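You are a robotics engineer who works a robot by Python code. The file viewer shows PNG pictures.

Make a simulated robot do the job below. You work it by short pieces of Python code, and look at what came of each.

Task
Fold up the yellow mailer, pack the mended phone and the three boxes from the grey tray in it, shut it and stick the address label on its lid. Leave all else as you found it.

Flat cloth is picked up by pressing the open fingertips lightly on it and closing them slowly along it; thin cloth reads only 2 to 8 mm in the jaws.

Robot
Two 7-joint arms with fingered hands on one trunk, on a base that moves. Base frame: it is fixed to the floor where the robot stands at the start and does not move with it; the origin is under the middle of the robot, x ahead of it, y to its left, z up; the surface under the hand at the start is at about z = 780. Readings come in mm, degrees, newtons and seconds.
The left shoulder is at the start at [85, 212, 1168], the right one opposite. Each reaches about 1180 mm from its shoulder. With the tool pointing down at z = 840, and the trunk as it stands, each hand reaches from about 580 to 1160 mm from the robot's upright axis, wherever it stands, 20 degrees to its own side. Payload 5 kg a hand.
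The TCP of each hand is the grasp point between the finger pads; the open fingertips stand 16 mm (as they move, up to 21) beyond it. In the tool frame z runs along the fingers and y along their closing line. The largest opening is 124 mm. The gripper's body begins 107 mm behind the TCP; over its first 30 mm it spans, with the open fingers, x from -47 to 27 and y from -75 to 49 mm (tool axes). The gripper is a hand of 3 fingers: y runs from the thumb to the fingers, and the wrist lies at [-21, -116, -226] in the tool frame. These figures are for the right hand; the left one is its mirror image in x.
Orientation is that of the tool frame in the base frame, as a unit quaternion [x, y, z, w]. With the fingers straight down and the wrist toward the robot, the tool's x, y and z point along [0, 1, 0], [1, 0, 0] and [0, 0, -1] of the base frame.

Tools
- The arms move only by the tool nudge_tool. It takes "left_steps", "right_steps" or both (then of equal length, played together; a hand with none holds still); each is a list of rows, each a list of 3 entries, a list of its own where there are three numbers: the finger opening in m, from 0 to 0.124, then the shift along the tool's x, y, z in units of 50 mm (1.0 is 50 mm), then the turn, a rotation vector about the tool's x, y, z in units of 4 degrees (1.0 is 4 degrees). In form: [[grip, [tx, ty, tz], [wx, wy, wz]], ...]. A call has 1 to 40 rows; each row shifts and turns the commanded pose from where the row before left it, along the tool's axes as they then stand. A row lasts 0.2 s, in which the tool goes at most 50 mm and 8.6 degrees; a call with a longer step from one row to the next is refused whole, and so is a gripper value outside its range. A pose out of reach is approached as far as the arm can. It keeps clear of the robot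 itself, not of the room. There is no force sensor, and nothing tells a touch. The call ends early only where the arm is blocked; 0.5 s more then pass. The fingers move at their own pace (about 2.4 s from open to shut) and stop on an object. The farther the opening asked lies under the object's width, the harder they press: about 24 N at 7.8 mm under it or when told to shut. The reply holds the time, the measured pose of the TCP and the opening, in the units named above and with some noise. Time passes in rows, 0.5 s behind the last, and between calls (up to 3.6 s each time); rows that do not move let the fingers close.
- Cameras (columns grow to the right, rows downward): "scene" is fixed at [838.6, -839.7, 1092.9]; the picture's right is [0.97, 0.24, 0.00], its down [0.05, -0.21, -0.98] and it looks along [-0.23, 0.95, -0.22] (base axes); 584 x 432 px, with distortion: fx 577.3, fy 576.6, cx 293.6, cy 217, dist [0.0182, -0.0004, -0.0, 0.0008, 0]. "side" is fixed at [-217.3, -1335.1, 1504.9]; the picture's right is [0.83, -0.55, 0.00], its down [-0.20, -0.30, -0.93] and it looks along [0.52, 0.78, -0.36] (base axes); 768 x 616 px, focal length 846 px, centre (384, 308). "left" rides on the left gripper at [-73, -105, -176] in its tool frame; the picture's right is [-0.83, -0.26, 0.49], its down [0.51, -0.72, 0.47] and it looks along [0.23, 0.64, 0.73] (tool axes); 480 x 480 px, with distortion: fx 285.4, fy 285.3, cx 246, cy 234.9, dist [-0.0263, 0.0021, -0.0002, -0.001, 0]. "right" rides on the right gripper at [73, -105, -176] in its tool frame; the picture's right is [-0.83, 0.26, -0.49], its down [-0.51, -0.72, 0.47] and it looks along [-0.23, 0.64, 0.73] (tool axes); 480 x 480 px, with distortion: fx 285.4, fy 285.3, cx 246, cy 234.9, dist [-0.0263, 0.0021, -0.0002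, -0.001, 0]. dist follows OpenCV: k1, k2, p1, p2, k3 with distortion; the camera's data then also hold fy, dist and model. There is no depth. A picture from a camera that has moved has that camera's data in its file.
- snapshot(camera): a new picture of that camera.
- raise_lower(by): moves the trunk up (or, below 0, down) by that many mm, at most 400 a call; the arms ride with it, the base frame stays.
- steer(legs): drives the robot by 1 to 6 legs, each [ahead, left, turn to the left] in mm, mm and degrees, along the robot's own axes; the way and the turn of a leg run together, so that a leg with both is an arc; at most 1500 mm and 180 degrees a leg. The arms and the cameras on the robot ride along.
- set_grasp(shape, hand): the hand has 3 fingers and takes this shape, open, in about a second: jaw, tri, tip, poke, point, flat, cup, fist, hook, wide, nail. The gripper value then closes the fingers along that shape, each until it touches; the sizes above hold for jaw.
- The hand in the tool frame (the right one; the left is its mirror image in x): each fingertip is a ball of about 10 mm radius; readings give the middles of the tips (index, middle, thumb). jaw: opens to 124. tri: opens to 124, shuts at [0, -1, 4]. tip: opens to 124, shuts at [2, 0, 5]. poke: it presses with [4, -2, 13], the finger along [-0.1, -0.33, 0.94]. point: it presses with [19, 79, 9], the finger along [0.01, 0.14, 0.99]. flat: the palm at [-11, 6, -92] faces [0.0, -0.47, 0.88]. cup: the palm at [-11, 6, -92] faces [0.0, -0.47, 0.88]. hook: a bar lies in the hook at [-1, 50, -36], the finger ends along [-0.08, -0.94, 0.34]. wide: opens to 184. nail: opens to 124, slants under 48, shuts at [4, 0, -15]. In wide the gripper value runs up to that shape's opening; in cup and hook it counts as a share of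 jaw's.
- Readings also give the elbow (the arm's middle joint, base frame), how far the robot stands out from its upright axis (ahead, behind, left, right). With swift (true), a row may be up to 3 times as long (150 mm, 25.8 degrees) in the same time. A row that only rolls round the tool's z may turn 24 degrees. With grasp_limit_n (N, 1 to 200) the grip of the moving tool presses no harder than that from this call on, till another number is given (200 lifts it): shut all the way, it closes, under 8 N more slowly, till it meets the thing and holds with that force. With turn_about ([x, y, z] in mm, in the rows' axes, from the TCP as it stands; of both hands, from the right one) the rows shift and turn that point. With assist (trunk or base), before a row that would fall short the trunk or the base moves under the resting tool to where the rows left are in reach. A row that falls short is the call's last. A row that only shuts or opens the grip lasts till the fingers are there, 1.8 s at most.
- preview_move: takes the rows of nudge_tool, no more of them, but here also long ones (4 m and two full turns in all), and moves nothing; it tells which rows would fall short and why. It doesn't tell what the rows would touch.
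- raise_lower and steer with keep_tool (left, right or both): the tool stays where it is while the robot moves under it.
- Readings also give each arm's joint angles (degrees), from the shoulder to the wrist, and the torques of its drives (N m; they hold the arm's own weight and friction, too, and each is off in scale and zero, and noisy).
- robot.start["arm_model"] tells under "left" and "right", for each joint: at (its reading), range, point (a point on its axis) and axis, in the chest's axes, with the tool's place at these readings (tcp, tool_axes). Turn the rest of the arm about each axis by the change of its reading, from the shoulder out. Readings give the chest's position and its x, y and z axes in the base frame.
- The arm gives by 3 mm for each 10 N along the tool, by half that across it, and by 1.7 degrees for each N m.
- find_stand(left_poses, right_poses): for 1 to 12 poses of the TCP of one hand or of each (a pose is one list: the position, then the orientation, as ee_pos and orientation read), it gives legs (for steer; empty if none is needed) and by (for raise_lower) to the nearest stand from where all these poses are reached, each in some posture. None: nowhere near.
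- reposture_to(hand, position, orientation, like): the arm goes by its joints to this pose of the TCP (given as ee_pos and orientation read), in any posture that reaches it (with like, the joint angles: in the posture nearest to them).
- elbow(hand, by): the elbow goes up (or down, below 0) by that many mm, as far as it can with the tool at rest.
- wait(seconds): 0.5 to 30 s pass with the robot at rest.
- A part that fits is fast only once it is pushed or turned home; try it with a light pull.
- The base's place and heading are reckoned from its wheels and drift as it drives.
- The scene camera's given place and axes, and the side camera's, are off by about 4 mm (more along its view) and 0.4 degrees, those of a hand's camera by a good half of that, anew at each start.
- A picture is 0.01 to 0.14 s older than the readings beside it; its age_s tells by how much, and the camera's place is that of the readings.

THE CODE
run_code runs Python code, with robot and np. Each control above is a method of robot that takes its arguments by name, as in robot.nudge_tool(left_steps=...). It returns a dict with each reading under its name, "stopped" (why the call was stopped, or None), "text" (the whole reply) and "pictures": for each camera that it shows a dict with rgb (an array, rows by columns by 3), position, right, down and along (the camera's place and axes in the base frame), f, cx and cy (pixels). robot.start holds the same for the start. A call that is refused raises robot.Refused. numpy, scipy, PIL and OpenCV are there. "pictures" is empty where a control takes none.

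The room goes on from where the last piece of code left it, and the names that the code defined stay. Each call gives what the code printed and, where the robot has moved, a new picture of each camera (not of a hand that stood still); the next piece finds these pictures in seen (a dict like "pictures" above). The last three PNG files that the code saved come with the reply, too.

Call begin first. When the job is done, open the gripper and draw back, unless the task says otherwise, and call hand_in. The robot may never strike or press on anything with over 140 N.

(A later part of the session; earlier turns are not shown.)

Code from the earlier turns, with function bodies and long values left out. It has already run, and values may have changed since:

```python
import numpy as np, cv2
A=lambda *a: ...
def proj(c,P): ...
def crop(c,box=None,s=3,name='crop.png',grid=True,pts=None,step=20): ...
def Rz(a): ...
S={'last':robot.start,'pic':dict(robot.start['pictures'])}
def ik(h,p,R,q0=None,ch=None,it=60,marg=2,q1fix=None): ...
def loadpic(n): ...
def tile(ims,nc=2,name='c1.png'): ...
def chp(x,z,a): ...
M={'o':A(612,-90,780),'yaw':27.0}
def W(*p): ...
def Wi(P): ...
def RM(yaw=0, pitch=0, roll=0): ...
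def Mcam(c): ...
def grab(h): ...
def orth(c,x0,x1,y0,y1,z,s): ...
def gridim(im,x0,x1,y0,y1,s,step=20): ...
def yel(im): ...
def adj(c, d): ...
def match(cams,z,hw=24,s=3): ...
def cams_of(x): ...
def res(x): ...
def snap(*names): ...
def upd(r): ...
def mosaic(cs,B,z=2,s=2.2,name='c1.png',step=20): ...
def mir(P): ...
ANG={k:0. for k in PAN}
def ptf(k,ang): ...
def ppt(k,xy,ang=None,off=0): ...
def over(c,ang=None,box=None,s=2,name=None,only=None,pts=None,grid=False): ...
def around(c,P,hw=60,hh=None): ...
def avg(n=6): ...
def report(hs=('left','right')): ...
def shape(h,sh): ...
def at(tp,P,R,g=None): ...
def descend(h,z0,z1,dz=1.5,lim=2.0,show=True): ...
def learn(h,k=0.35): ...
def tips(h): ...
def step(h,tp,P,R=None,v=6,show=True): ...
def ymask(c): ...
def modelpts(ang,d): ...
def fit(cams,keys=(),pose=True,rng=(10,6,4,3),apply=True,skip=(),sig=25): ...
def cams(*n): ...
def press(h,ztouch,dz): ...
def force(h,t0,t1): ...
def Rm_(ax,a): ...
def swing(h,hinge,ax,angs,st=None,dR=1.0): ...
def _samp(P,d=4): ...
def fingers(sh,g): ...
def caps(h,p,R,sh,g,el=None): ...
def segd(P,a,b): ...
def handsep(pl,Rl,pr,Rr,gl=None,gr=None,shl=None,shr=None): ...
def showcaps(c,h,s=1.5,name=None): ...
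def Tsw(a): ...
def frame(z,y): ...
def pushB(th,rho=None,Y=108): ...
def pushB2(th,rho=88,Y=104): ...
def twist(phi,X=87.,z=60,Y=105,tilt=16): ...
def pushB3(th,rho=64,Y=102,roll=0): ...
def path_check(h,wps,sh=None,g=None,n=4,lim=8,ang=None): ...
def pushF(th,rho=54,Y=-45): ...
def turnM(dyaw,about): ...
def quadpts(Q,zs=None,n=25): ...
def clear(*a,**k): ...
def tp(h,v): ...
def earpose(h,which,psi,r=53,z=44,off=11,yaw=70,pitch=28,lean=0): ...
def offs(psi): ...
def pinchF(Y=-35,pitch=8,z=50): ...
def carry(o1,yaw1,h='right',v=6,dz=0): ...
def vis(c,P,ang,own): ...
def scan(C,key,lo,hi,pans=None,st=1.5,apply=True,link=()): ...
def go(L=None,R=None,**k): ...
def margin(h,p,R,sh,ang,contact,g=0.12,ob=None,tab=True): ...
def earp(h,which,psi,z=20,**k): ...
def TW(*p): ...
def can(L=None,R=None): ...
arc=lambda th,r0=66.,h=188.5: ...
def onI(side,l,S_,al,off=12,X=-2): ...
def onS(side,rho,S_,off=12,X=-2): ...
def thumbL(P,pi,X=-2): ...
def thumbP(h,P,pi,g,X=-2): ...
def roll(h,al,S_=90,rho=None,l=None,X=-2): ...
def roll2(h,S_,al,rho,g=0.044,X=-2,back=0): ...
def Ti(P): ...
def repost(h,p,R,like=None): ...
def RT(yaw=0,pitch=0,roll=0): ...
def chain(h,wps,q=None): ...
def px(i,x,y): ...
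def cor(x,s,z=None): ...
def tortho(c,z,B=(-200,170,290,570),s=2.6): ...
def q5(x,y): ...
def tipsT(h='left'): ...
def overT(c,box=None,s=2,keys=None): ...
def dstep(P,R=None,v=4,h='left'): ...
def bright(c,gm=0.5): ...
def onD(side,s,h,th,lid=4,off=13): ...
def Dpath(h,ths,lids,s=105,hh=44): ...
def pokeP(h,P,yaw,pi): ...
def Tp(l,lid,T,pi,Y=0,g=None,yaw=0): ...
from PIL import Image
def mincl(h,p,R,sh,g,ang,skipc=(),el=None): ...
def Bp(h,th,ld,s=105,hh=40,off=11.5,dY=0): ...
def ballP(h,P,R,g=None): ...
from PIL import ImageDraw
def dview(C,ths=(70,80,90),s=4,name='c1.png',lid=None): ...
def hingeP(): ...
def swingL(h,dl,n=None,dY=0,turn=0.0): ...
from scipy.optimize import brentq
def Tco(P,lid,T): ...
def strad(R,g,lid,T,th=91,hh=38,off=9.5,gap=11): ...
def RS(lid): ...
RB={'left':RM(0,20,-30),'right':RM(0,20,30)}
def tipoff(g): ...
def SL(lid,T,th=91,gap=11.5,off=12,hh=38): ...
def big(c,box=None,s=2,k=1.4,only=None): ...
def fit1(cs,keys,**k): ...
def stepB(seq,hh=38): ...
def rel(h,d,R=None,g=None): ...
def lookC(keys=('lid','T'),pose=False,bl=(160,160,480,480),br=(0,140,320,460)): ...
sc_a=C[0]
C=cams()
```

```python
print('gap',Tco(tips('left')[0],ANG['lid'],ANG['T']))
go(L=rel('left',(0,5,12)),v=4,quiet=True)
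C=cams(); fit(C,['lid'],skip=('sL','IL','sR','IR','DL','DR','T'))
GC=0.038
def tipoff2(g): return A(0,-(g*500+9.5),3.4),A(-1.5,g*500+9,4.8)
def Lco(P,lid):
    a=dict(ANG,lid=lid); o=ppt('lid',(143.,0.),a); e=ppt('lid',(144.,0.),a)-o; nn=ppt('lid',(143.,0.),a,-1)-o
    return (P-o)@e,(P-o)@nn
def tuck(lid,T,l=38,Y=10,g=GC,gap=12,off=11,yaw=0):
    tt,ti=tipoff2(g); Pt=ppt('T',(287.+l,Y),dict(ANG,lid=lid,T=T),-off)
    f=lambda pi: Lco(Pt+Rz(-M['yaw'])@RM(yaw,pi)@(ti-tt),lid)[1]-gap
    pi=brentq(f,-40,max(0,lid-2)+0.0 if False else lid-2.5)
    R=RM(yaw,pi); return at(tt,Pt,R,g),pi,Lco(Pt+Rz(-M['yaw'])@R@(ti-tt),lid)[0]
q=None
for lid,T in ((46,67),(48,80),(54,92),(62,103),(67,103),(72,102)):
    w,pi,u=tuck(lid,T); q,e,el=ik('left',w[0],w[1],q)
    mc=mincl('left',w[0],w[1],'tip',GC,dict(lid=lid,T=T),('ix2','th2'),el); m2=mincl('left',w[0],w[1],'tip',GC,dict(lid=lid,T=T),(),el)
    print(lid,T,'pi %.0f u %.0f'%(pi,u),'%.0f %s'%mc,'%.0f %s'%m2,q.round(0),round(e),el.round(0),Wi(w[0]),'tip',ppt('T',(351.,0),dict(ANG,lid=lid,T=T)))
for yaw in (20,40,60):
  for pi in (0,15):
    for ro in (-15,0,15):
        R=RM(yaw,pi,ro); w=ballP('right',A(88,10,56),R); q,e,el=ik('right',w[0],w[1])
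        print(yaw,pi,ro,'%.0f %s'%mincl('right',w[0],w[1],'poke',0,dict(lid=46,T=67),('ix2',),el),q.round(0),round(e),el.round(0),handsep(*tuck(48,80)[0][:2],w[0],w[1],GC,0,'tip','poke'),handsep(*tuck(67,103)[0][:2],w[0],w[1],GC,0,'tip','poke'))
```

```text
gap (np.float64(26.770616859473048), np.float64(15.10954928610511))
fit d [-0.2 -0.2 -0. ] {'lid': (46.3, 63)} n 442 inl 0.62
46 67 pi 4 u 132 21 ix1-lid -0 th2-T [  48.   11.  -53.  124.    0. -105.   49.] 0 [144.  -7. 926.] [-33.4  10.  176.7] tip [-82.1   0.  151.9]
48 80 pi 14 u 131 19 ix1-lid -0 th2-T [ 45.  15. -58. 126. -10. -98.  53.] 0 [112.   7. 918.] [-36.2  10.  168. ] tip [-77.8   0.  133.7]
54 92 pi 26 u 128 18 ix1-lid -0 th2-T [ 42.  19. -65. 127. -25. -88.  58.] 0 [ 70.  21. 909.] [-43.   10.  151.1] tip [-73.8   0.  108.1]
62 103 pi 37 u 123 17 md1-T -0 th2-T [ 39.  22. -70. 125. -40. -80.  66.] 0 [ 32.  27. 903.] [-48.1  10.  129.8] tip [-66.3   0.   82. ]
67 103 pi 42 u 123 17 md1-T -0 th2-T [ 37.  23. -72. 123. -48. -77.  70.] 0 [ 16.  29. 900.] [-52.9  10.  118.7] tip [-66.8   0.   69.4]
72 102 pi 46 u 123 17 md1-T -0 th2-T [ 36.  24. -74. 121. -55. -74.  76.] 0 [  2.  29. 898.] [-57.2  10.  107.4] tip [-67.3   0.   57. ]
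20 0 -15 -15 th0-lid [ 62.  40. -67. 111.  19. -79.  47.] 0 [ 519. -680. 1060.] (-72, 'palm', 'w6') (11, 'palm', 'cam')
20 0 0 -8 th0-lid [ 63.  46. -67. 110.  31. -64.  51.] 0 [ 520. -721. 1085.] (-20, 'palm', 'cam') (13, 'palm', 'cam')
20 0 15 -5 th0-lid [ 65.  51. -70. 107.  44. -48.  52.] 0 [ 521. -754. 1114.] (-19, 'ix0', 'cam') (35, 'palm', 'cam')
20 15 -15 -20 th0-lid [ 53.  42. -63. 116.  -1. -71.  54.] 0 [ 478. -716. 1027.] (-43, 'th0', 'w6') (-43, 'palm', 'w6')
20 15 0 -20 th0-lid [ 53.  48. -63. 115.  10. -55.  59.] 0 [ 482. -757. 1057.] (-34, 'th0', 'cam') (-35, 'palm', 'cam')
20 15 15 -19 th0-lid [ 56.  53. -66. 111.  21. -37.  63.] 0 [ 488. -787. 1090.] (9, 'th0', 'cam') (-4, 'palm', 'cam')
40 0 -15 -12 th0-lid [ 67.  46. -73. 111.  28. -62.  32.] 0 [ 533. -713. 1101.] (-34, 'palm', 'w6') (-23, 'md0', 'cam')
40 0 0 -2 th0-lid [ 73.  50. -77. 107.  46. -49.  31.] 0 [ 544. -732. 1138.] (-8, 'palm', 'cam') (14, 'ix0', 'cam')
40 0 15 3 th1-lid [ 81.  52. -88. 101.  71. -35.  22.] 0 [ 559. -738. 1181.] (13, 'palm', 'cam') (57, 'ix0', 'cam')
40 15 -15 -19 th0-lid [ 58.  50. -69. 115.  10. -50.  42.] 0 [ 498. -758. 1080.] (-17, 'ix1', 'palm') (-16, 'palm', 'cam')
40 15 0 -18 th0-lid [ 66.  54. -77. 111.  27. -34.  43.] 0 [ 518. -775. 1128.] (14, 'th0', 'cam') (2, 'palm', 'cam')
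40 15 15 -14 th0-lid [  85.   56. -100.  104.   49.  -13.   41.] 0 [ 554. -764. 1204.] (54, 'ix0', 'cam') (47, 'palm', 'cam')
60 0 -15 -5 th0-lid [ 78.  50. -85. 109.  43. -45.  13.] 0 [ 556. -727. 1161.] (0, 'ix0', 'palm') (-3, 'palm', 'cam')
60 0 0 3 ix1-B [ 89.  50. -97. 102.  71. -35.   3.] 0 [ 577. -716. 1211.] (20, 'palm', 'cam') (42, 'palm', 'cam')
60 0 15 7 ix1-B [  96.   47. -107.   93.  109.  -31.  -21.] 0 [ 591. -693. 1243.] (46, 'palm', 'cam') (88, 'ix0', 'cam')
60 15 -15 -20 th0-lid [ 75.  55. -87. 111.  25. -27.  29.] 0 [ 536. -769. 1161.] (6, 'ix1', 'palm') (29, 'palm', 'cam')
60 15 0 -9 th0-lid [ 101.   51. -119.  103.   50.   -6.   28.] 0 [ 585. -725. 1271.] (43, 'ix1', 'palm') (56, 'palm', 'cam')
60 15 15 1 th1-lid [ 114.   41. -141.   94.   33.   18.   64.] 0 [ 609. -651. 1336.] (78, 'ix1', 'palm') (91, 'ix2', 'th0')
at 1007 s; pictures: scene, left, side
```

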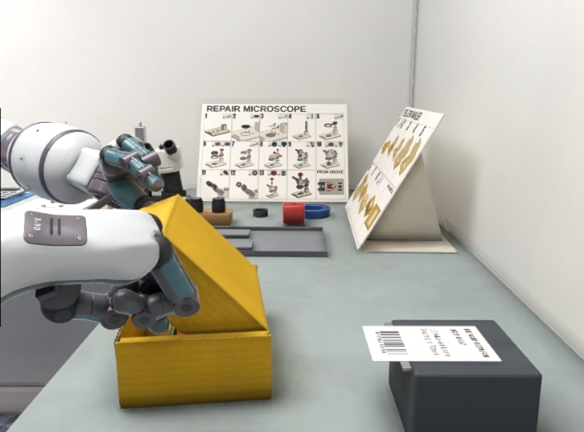

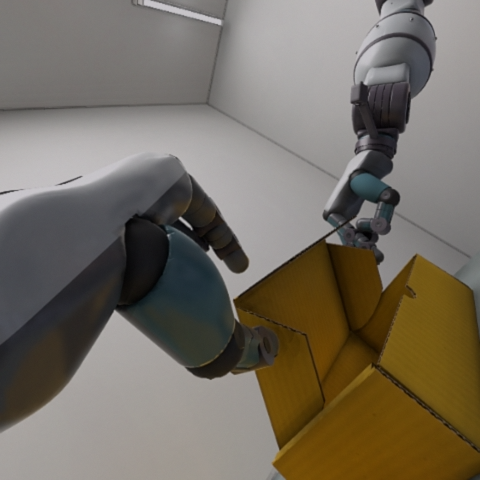

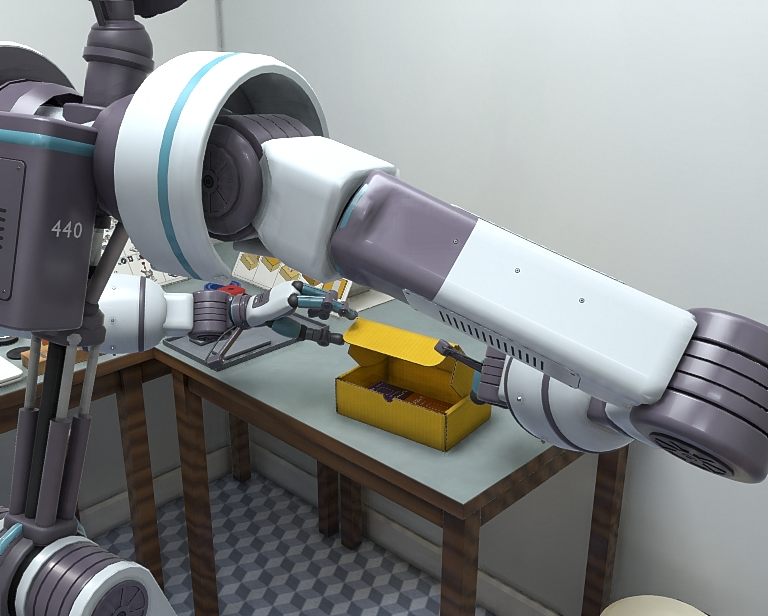

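```python
def tuck(lid,T,l=38,Y=15,g=GC,gap=12,off=11,yaw=-10,ro=-20):
    tt,ti=tipoff2(g); Pt=ppt('T',(287.+l,Y),dict(ANG,lid=lid,T=T),-off)
    f=lambda pi: Lco(Pt+Rz(-M['yaw'])@RM(yaw,pi,ro)@(ti-tt),lid)[1]-gap
    pi=brentq(f,-40,lid-2.5)
    R=RM(yaw,pi,ro); return at(tt,Pt,R,g),pi,Lco(Pt+Rz(-M['yaw'])@R@(ti-tt),lid)[0]
print([j['range'] for j in robot.start['arm_model']['left']['joints']] if 'joints' in robot.start['arm_model']['left'] else robot.start['arm_model']['left'])
q=A(S['last']['left_joint angles']); print(q, S['last']['right_joint angles'])
for lid,T in ((46,67),(48,80),(54,92),(62,103),(67,103),(72,102)):
    w,pi,u=tuck(lid,T); q,e,el=ik('left',w[0],w[1],q)
    mc=mincl('left',w[0],w[1],'tip',GC,dict(lid=lid,T=T),('ix2','th2'),el); m2=mincl('left',w[0],w[1],'tip',GC,dict(lid=lid,T=T),(),el)
    print(lid,T,'pi %.0f u %.0f'%(pi,u),'%.0f %s'%mc,'%.0f %s'%m2,q.round(0),round(e),el.round(0),Wi(w[0]))
for yaw in (30,40,50):
  for pi in (-14,-6):
    for ro in (10,22):
        R=RM(yaw,pi,ro); w=ballP('right',A(88,15,56),R); q,e,el=ik('right',w[0],w[1])
        print(yaw,pi,ro,'%.0f %s'%mincl('right',w[0],w[1],'poke',0,dict(lid=46,T=67),('ix2',),el),q.round(0),round(e),el.round(0),handsep(*tuck(46,67)[0][:2],w[0],w[1],GC,0,'tip','poke'),handsep(*tuck(67,103)[0][:2],w[0],w[1],GC,0,'tip','poke'))
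```

```text
{'at': [79.37, 20.8, -17.3, 106.57, 24.2, -109.17, 22.91], 'range': [[-66.0, 170.0], [-23.0, 147.0], [-147.0, 147.0], [2.0, 144.0], [-164.0, 164.0], [-115.0, 115.0], [-172.0, 172.0]], 'point': [[20.0, 127.9, 0.0], [20.0, 211.7, 0.0], [151.9, 262.7, -24.7], [469.6, 371.6, -49.5], [505.0, 329.0, 85.4], [506.8, 218.6, 364.7], [558.1, 218.6, 344.9]], 'axis': [[0.0, -1.0, 0.0], [0.1844, 0.0, 0.9828], [-0.9188, -0.355, 0.1724], [0.2783, -0.8926, -0.3547], [-0.0061, 0.3677, -0.9299], [-0.1398, -0.9211, -0.3633], [-0.9333, 0.0, 0.3592]], 'slides': [False, False, False, False, False, False, False], 'tcp': [724.4, 197.3, 234.6], 'tool_axes': [[0.0, 1.0, 0.0], [0.8485, 0.0, 0.5292], [0.5292, 0.0, -0.8485]]}
[ 35.2  48.4 -49.5 109.9 -11.4  33.4  32.3] [11.7, 76.4, -33.4, 128.2, -17.2, -26.3, 112.7]
46 67 pi 5 u 134 21 ix1-lid -1 th2-T [ 59.  31. -62. 126.  26. -74.  66.] 0 [ 105.  147. 1014.] [-33.7  11.3 176.9]
48 80 pi 15 u 133 19 md1-lid -1 th2-T [ 54.  33. -64. 129.  13. -67.  67.] 0 [ 68. 145. 996.] [-36.6  11.5 168.2]
54 92 pi 27 u 130 14 md1-lid -1 th2-T [ 46.  35. -64. 129.  -6. -56.  70.] 0 [ 17. 133. 971.] [-43.4  12.  151.3]
62 103 pi 37 u 125 8 md1-T -1 th2-T [ 38.  35. -63. 127. -24. -45.  75.] 0 [-33. 110. 945.] [-48.4  12.5 129.9]
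67 103 pi 42 u 125 7 md1-lid -1 th2-T [ 33.  34. -61. 125. -34. -40.  79.] 0 [-58.  93. 932.] [-53.   12.8 118.7]
72 102 pi 47 u 125 7 md1-lid -1 th2-T [ 28.  33. -58. 122. -45. -34.  84.] 0 [-84.  71. 918.] [-57.2  13.2 107.3]
30 -14 10 10 th1-lid [ 74.  45. -75.  99.  61. -60.  34.] 0 [ 556. -696. 1134.] (-16, 'palm', 'cam') (69, 'ix2', 'th0')
30 -14 22 11 th1-lid [ 76.  48. -78.  96.  76. -51.  31.] 0 [ 556. -712. 1148.] (21, 'palm', 'cam') (78, 'ix2', 'th0')
30 -6 10 4 th1-lid [ 72.  48. -75. 103.  55. -53.  38.] 0 [ 546. -722. 1133.] (-9, 'ix0', 'cam') (53, 'ix0', 'cam')
30 -6 22 6 th1-lid [ 76.  51. -81.  99.  71. -41.  33.] 0 [ 551. -736. 1157.] (22, 'ix0', 'cam') (71, 'ix2', 'th0')
40 -14 10 10 ix1-B [ 78.  45. -80.  97.  69. -57.  22.] 0 [ 567. -688. 1154.] (-7, 'ix0', 'cam') (74, 'ix2', 'th0')
40 -14 22 12 ix1-B [ 81.  46. -84.  92.  86. -50.  16.] 0 [ 570. -695. 1167.] (31, 'palm', 'cam') (85, 'ix2', 'th0')
40 -6 10 6 th1-lid [ 78.  48. -82. 101.  65. -48.  24.] 0 [ 560. -716. 1159.] (4, 'ix0', 'cam') (60, 'ix0', 'cam')
40 -6 22 9 th1-lid [ 83.  49. -89.  95.  86. -39.  15.] 0 [ 567. -719. 1183.] (34, 'ix0', 'cam') (80, 'ix2', 'th0')
50 -14 10 9 ix1-lid [ 83.  44. -85.  94.  77. -55.  10.] 0 [ 577. -677. 1172.] (3, 'palm', 'cam') (80, 'ix0', 'cam')
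50 -14 22 11 ix1-lid [ 84.  44. -88.  88.  95. -52.   2.] 0 [ 580. -676. 1181.] (40, 'palm', 'cam') (93, 'ix2', 'th0')
50 -6 10 7 ix1-B [ 84.  48. -89.  98.  77. -44.   9.] 0 [ 573. -704. 1186.] (17, 'ix0', 'cam') (70, 'ix0', 'cam')
50 -6 22 10 ix1-B [ 88.  47. -95.  91. 100. -40.  -3.] 0 [ 580. -697. 1202.] (47, 'ix0', 'cam') (89, 'ix2', 'th0')
at 1007 s; pictures: none, as the robot has not moved
```

```python
RBK=RM(45,-8,22)
wr=[(W(-25,-175,170),RB['right']),(W(70,-150,200),RM(15,10,26)),ballP('right',A(112,-50,170),RM(35,-2,23)),ballP('right',A(110,15,120),RBK),ballP('right',A(104,15,58),RBK)]
path_check('right',wr,lim=15); chain('right',wr,A(S['last']['right_joint angles']))
def tuck(lid,T,l=38,Y=15,g=GC,gap=12,off=11,yaw=-10,ro=-16):
    tt,ti=tipoff2(g); Pt=ppt('T',(287.+l,Y),dict(ANG,lid=lid,T=T),-off)
    f=lambda pi: Lco(Pt+Rz(-M['yaw'])@RM(yaw,pi,ro)@(ti-tt),lid)[1]-gap
    pi=brentq(f,-40,lid-2.5)
    R=RM(yaw,pi,ro); return at(tt,Pt,R,g),pi,Lco(Pt+Rz(-M['yaw'])@R@(ti-tt),lid)[0]
t0_=tuck(46.3,67)[0]
wl=[(S['left'][0]+Rz(M['yaw'])@A(0,30,35),None),(W(-40,120,225),RM(-50,42,-5)),(W(-36,60,225),RM(-25,20,-14),GC),(t0_[0]+A(0,0,30),t0_[1],GC)]
path_check('left',wl,lim=15); chain('left',[(w[0],S['left'][1] if w[1] is None else w[1]) for w in wl],A(S['last']['left_joint angles']))
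print(handsep(*wl[-1][:2],*wr[-1][:2],GC,0,'tip','poke'),handsep(*t0_[:2],*wr[-1][:2],GC,0,'tip','poke'))
print(can(R=wr),can(L=wl))
```

```text
tcpT [ -31. -270.  170.] q [ 11.  86. -29. 132. -14. -26. 119.] 0 elb [ 379. -968. 1268.] wristT [-180. -427.  304.]
 tcpT [  59. -231.  200.] q [ 56.  76. -55. 118.  65. -29.  43.] 0 elb [ 444. -912. 1223.] wristT [ -29. -398.  371.]
 tcpT [  89. -131.  172.] q [ 70.  56. -61. 101.  84. -52.  14.] 0 elb [ 529. -782. 1161.] wristT [  84. -284.  375.]
 tcpT [ 78. -66. 122.] q [ 73.  45. -65.  93.  85. -59.   7.] 0 elb [ 554. -701. 1133.] wristT [ 110. -198.  338.]
 tcpT [ 72. -67.  60.] q [ 69.  44. -66.  90.  83. -55.   4.] 0 elb [ 543. -697. 1109.] wristT [ 104. -199.  276.]
 tcpT [-106.   48.  198.] q [ 36.  53. -48. 113.  -9.  34.  35.] 0 elb [-117.  199. 1039.] wristT [-233.  269.  192.]
 tcpT [-90.  19. 225.] q [ 70.  60. -80. 126.   1.  -7.  65.] 0 elb [ -45.  272. 1167.] wristT [-240.  206.  313.]
 tcpT [-77. -39. 225.] q [ 84.  47. -88. 132.  21. -49.  74.] 0 elb [  81.  257. 1185.] wristT [-231.   84.  387.]
 tcpT [-68. -87. 206.] q [ 85.  34. -86. 128.  31. -71.  86.] 0 elb [ 174.  209. 1167.] wristT [-200.   -2.  407.]
(37, 'ix0', 'cam') (45, 'ix0', 'cam')
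True True
at 1007 s; pictures: scene, side
```

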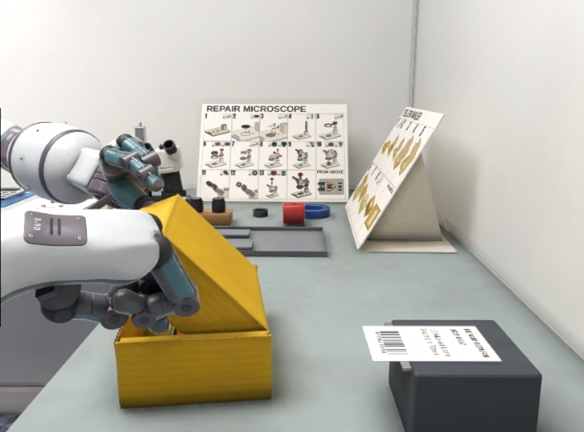

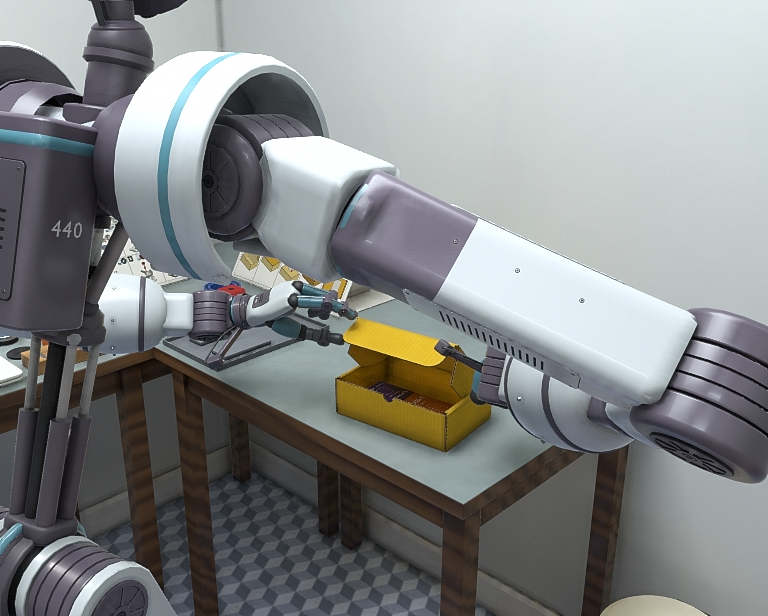

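```python
go(R=wr,v=20,w=5); learn('right')
go(L=wl,v=15,w=5); learn('left')
print(S['last']['left_fingertips'],S['last']['right_fingertips'])
C=cams(); fit(C,['lid'],skip=('sL','IL','sR','IR','DL','DR','T')); print(M)
tile([over(c,s=1.4) for c in C],2,'c1.png')
```

```text
right p [106.5  12.2  59.6] err [-0.8  1.8 -0.2] rot [ 0.2 -0.  -0. ] g 0.1 tips [[104.0, 17.0, 58.0], [132.0, -9.0, 107.0], [116.0, 6.0, 109.0]] elb [-204. -423.  321.] q [ 68.  44. -64.  90.  82. -56.   4.]
left p [-35.    9.6 206.9] err [-0.7 -1.4  0.5] rot [-0.1 -0.2 -0.1] g 35.5 tips [[-7.0, 2.0, 205.0], [-39.0, 39.0, 257.0], [-64.0, 15.0, 200.0]] elb [-226.  549.  369.] q [ 82.  34. -83. 128.  30. -72.  83.]
[[-1.0, 28.6, 5.1], [13.1, -4.6, -56.6], [0.8, -30.4, 3.5]] [[4.3, 2.4, 3.6], [-13.1, -3.5, -56.7], [8.5, -4.0, -50.0]]
fit d [-1.7  3.2  0.1] {'lid': (46.5, 147)} n 461 inl 0.87
{'o': array([ 575.4, -225.6,  780. ]), 'yaw': np.float64(21.0435743033055)}
at 1018 s; pictures: scene, right, left, side, c1.png
```

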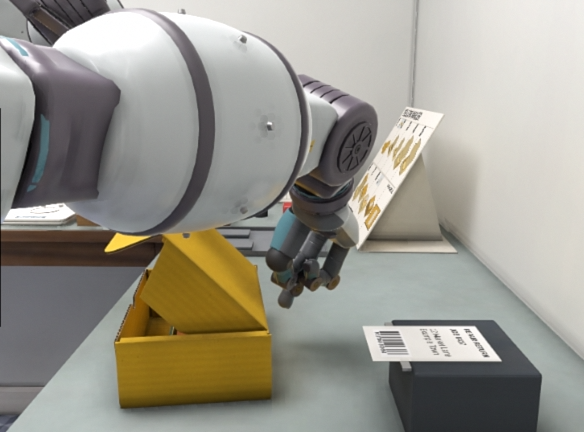

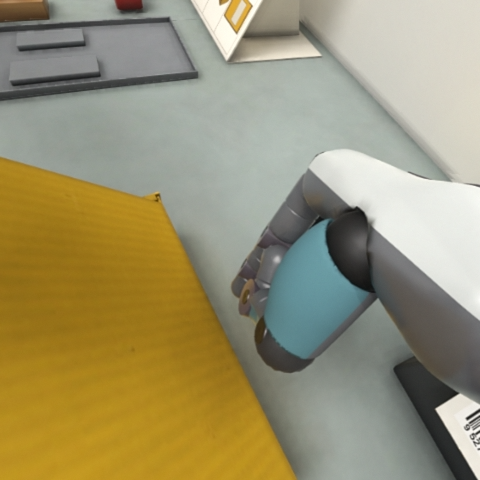

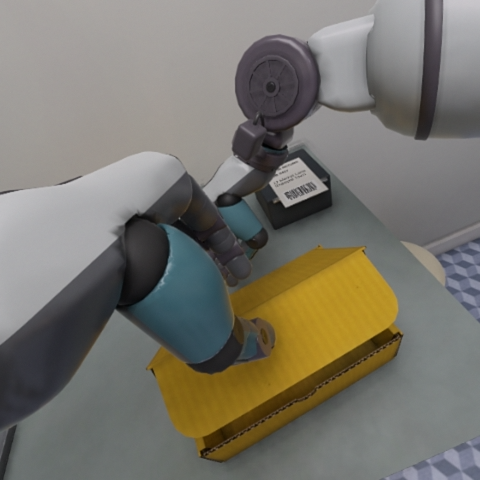

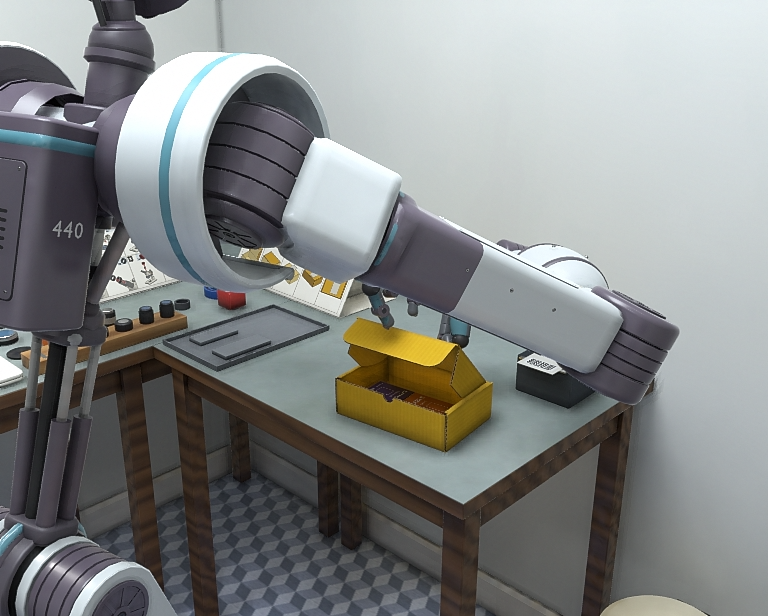

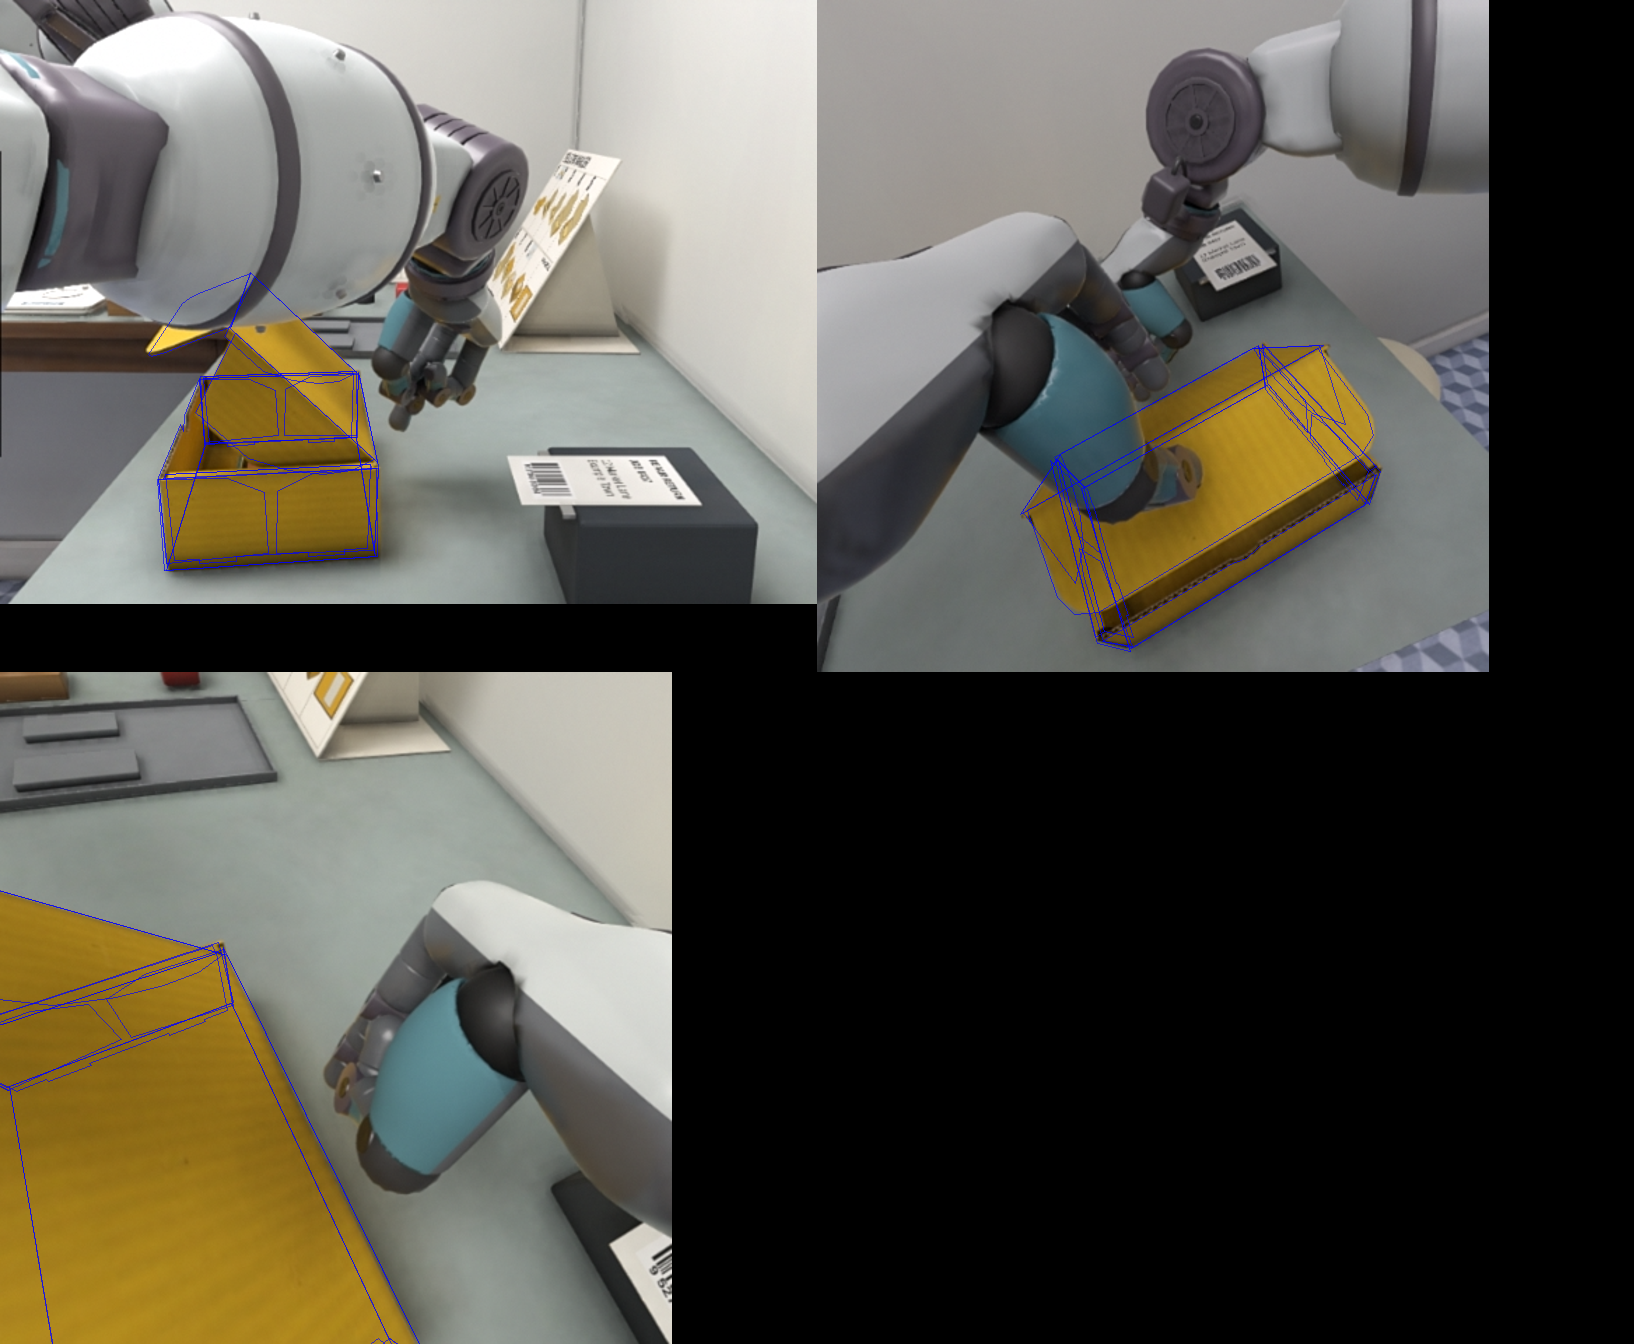

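```python
def tipoff2(g): return A(0.5,-(g*500+11),3.5),A(-1,g*500+9.6,5)
go(R=ballP('right',A(87.5,12,56),RBK),v=5,quiet=True)
print(tips('right')[0])
t0_=tuck(46.5,67,off=16,gap=16)[0]
go(L=t0_,v=8,quiet=True); learn('left')
TQ0={h:A(S['last'][h+'_joint torques']) for h in RB}
def stepC(seq,**k):
    wl=[tuck(l,T,**k) for l,T in seq]; print([(round(w[1]),round(w[2])) for w in wl])
    go(L=[w[0] for w in wl],v=3,w=2.5,quiet=True)
    for h in RB: print(h,force(h,TQ0[h],A(S['last'][h+'_joint torques'])),S['last'][h+'_fingertips'],tips(h).round(1).tolist())
    C=cams(); ANG.update(lid=seq[-1][0]-1,T=seq[-1][1]-2); fit(C,['lid'],skip=('sL','IL','sR','IR','DL','DR','T')); scan(C,'T',seq[-1][1]-20,seq[-1][1]+10)
    tile([big(C[1],(120,160,440,480),2.6,1.4),big(C[0],(80,200,320,420),832/240,1.0)],2,'c1.png'); print('Ttip',ppt('T',(351.,0),ANG))
    return C
C=stepC([(47,70),(49,80),(52,90)])
```

```text
[88.3 12.9 56.4]
[(5, 130), (13, 129), (21, 127)]
left [ 2.9 -4.1 -2.9] [[-1.0, 28.6, 5.1], [13.1, -4.6, -56.6], [0.0, -30.5, 2.9]] [[-13.0, 2.8, 160.9], [-57.6, 41.5, 201.2], [-67.9, 14.0, 141.9]]
right [ 0.  -0.8  0.2] [[4.3, 2.4, 3.6], [-13.1, -3.5, -56.7], [8.5, -4.0, -50.0]] [[88.1, 12.9, 56.7], [116.2, -14.0, 106.3], [100.1, 1.8, 108.3]]
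fit d [ 0.9 -1.5  0.8] {'lid': (53.3, 127)} n 448 inl 0.67
scan T 89.5 score 33.0 med 14.5
Ttip [-75.5   0.  111.6]
at 1023 s; pictures: scene, right, left, side, c1.png
```

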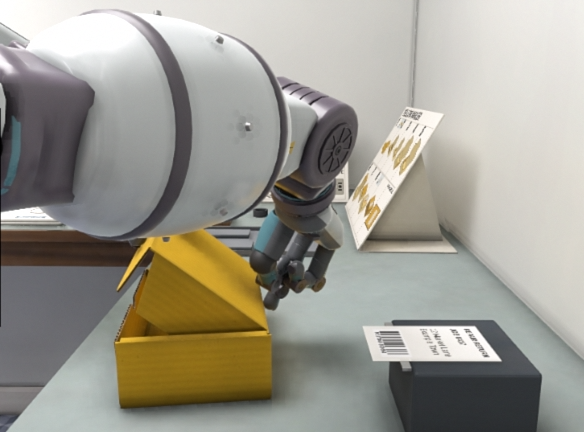

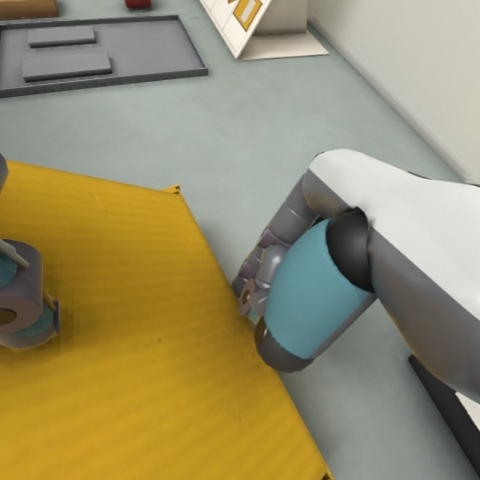

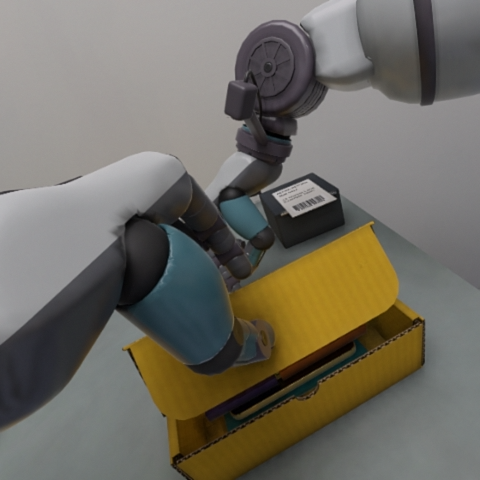

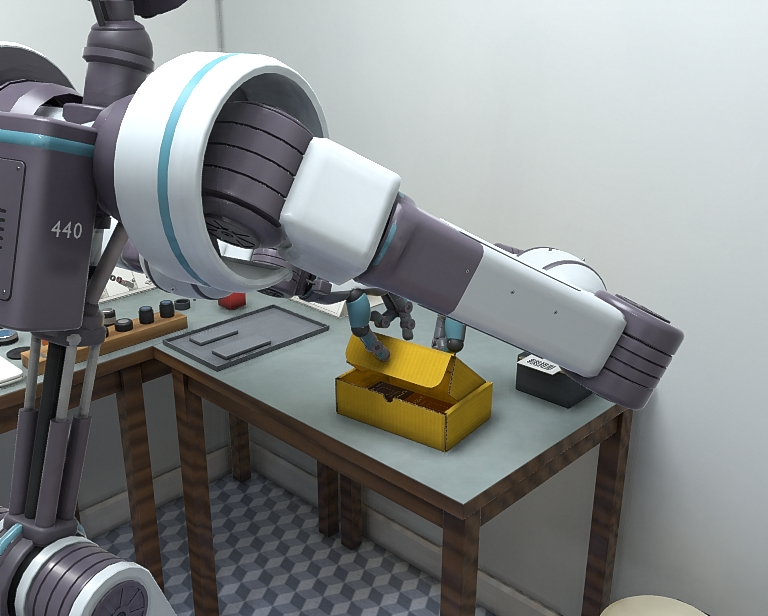

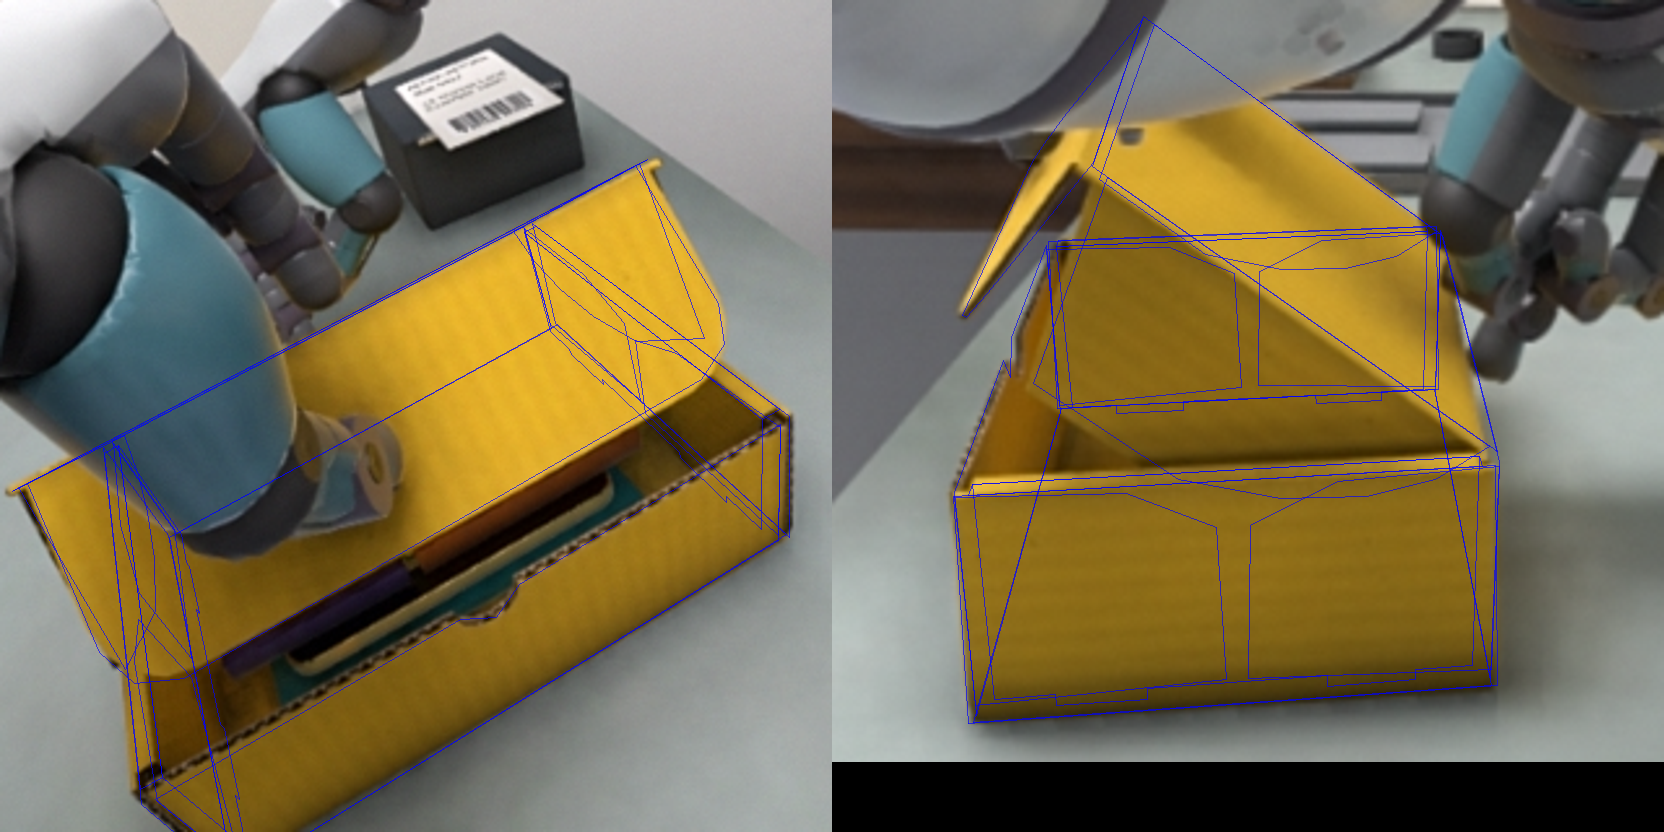

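```python
C=stepC([(56,96),(60,100),(63,102)])
```

```text
[(26, 124), (31, 122), (34, 121)]
left [ 15.2 -11.6  -6.6] [[-1.0, 28.6, 5.1], [13.1, -4.6, -56.6], [-1.4, -30.0, 3.6]] [[-23.4, 3.6, 141.4], [-75.8, 43.6, 169.0], [-72.2, 12.1, 110.0]]
right [-0.4 -0.6  0.2] [[4.3, 2.4, 3.6], [-13.1, -3.5, -56.7], [8.5, -4.0, -50.0]] [[85.8, 12.1, 56.2], [113.5, -15.1, 105.8], [97.6, 0.9, 107.8]]
fit d [-0.4  0.4 -0.4] {'lid': (62.0, 116)} n 410 inl 0.77
scan T 101.5 score 37.9 med 9.3
Ttip [-67.9   0.   82.5]
at 1026 s; pictures: scene, left, side, c1.png
```

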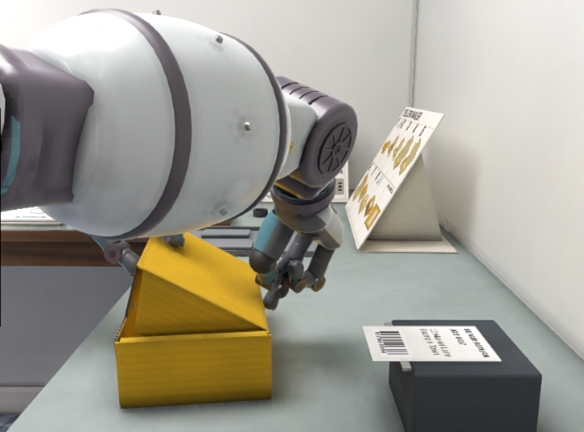

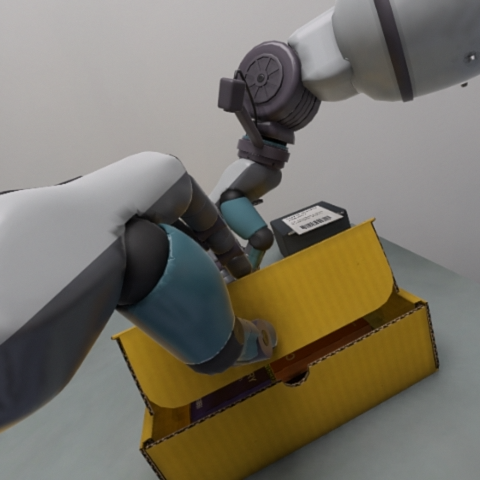

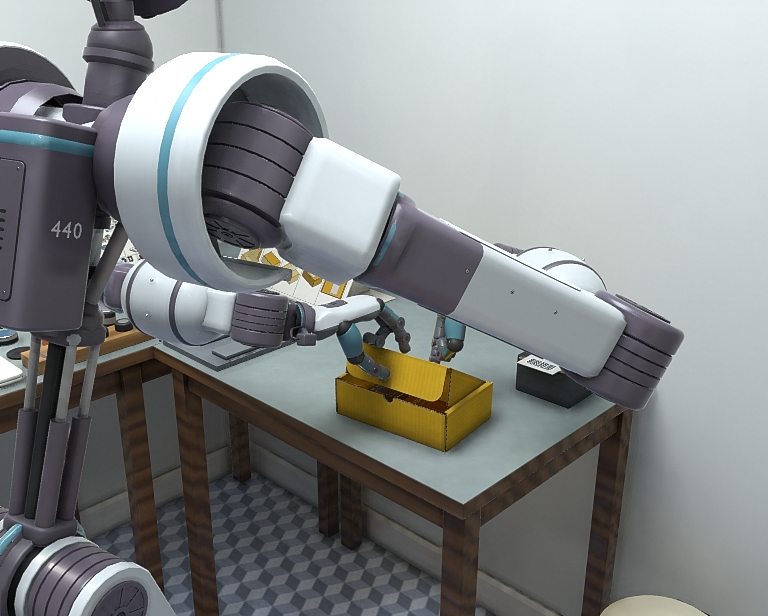

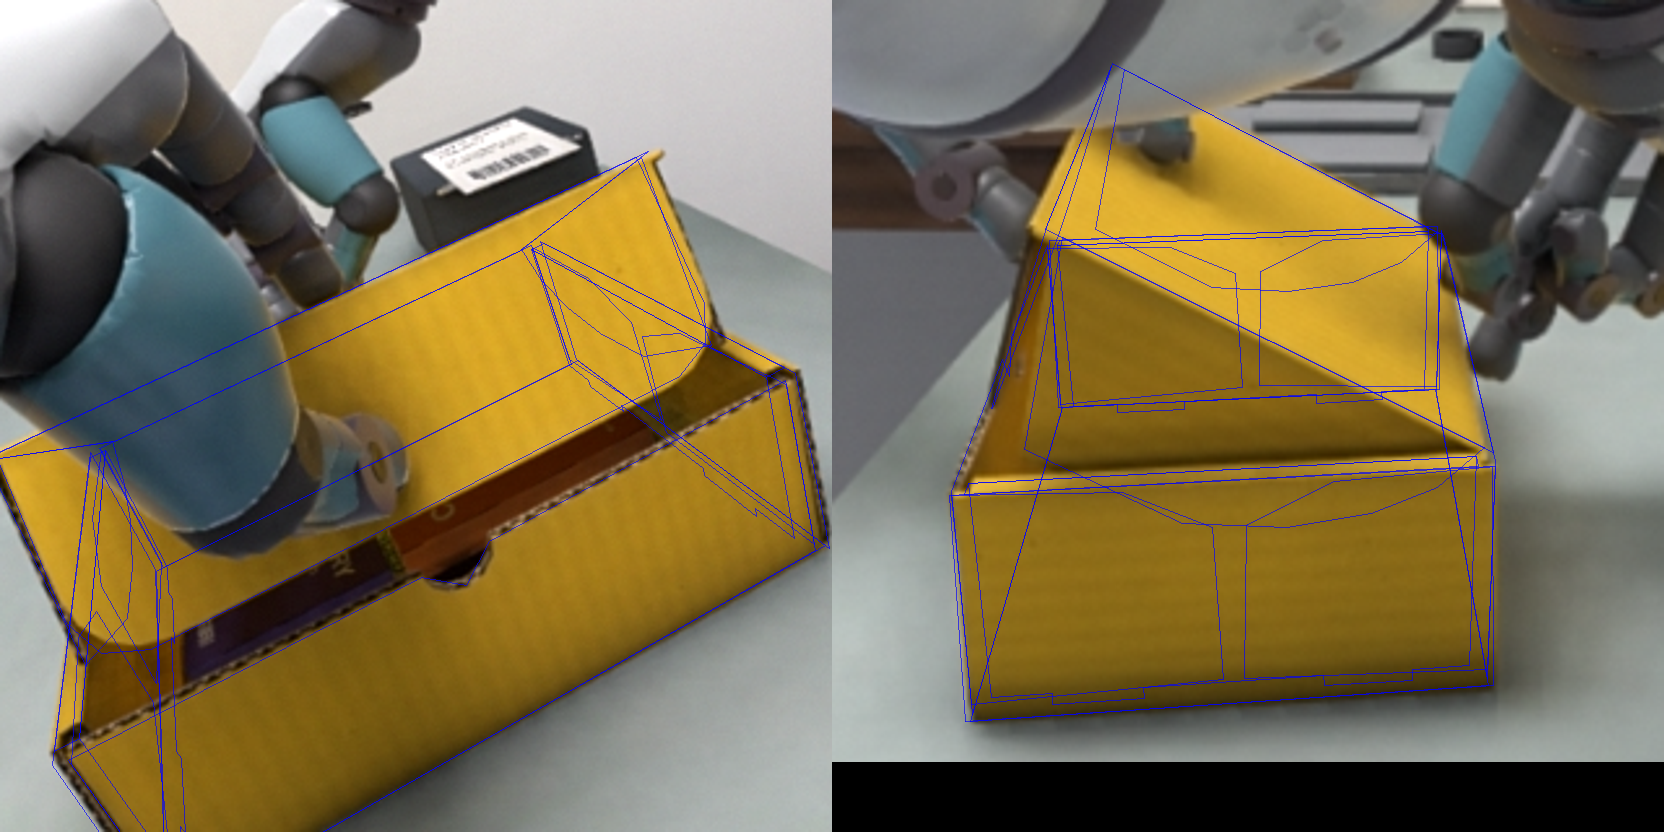

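```python
def marks(c,box,s,P,k=1.3,cols=None):
    im=Image.fromarray(np.clip(c['rgb']*k,0,255).astype('uint8')).crop(box).resize((int((box[2]-box[0])*s),int((box[3]-box[1])*s)),Image.BICUBIC); d=ImageDraw.Draw(im)
    for i,p in enumerate(P):
        q=(proj(c,W(p))[0]+.5-A(box[:2]))*s; col=(cols or [(255,0,0),(0,255,0),(0,80,255),(255,0,255)])[i%(len(cols) if cols else 4)]
        d.ellipse([q[0]-2,q[1]-2,q[0]+2,q[1]+2],fill=col)
    return im
P=[(x,y,z) for y,z in ((-83,82.5),(-100,98),(-83,70),(0,70)) for x in (-77,-73,-69,-65)]
sd=snap('side')
tile([marks(C[0],(100,255,180,355),8,P),marks(sd,(385,350,465,450),8,P)],2,'c1.png')
print(ANG,M)
```

```text
{'base': 0.0, 'F': 88.48111463540003, 'B': 87.50939727619279, 'lid': 62.000285385700536, 'T': 101.5, 'eFL': 86.5, 'eBL': 88.0, 'SL': 90, 'sL': 90, 'IL': 90, 'DL': 90, 'eFR': 91.0, 'eBR': 89, 'SR': 90, 'sR': 90, 'IR': 90, 'DR': 91} {'o': array([ 576.2, -226.5,  780. ]), 'yaw': np.float64(21.474758443298956)}
at 1026 s; pictures: c1.png
```

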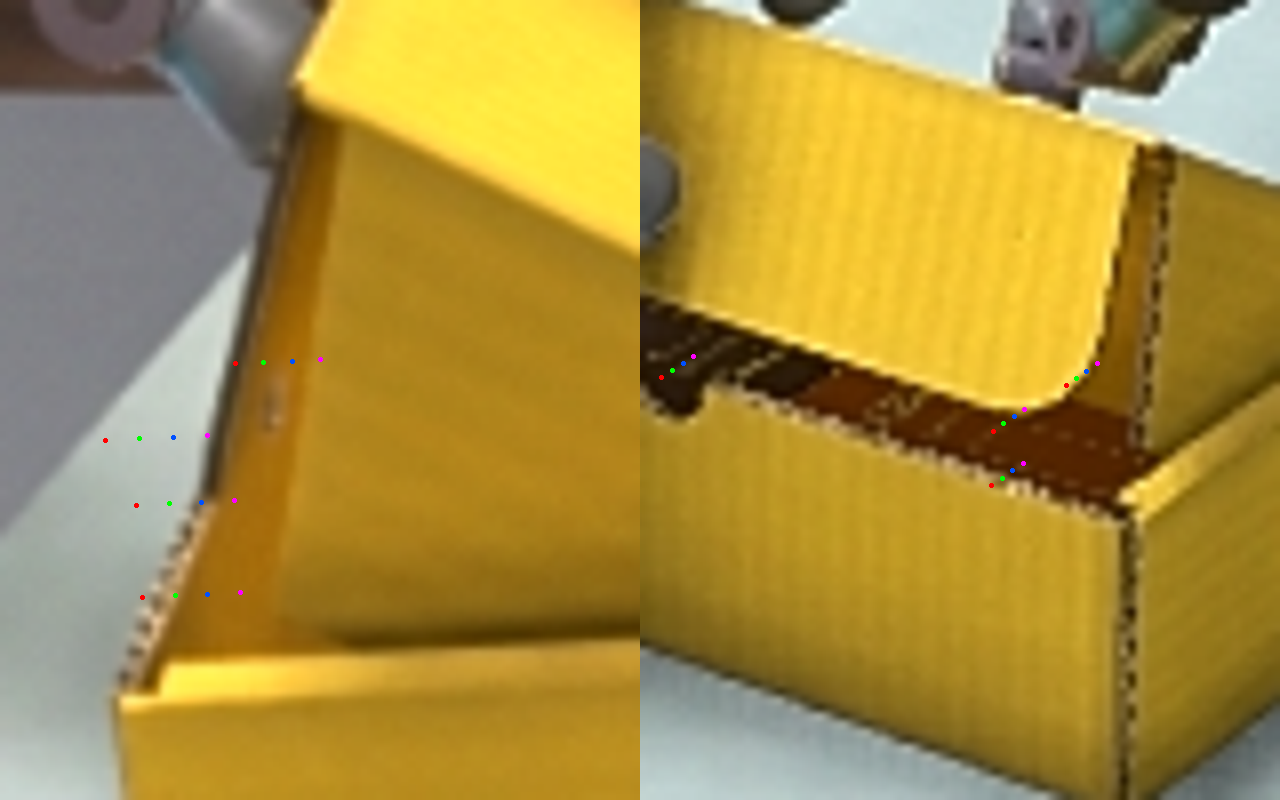

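```python
C=stepC([(66,102.5),(69,102.5),(71.5,102)])
```

```text
[(37, 120), (40, 120), (42, 120)]
left [ 19.  -16.3  -6.9] [[-0.8, 28.9, 5.4], [13.1, -4.6, -56.6], [0.3, -29.8, 2.6]] [[-30.6, 5.0, 124.7], [-86.8, 45.6, 143.5], [-74.8, 14.4, 87.1]]
right [ 0.3 -0.5  0.1] [[4.3, 2.4, 3.6], [-13.1, -3.5, -56.7], [8.5, -4.0, -50.0]] [[86.3, 12.0, 56.1], [114.1, -15.1, 105.7], [98.1, 0.8, 107.7]]
fit d [0.7 0.  0.5] {'lid': (69.7, 90)} n 389 inl 0.65
scan T 107.5 score 20.1 med 12.7
Ttip [-61.7   0.   62. ]
at 1028 s; pictures: scene, left, side, c1.png
```

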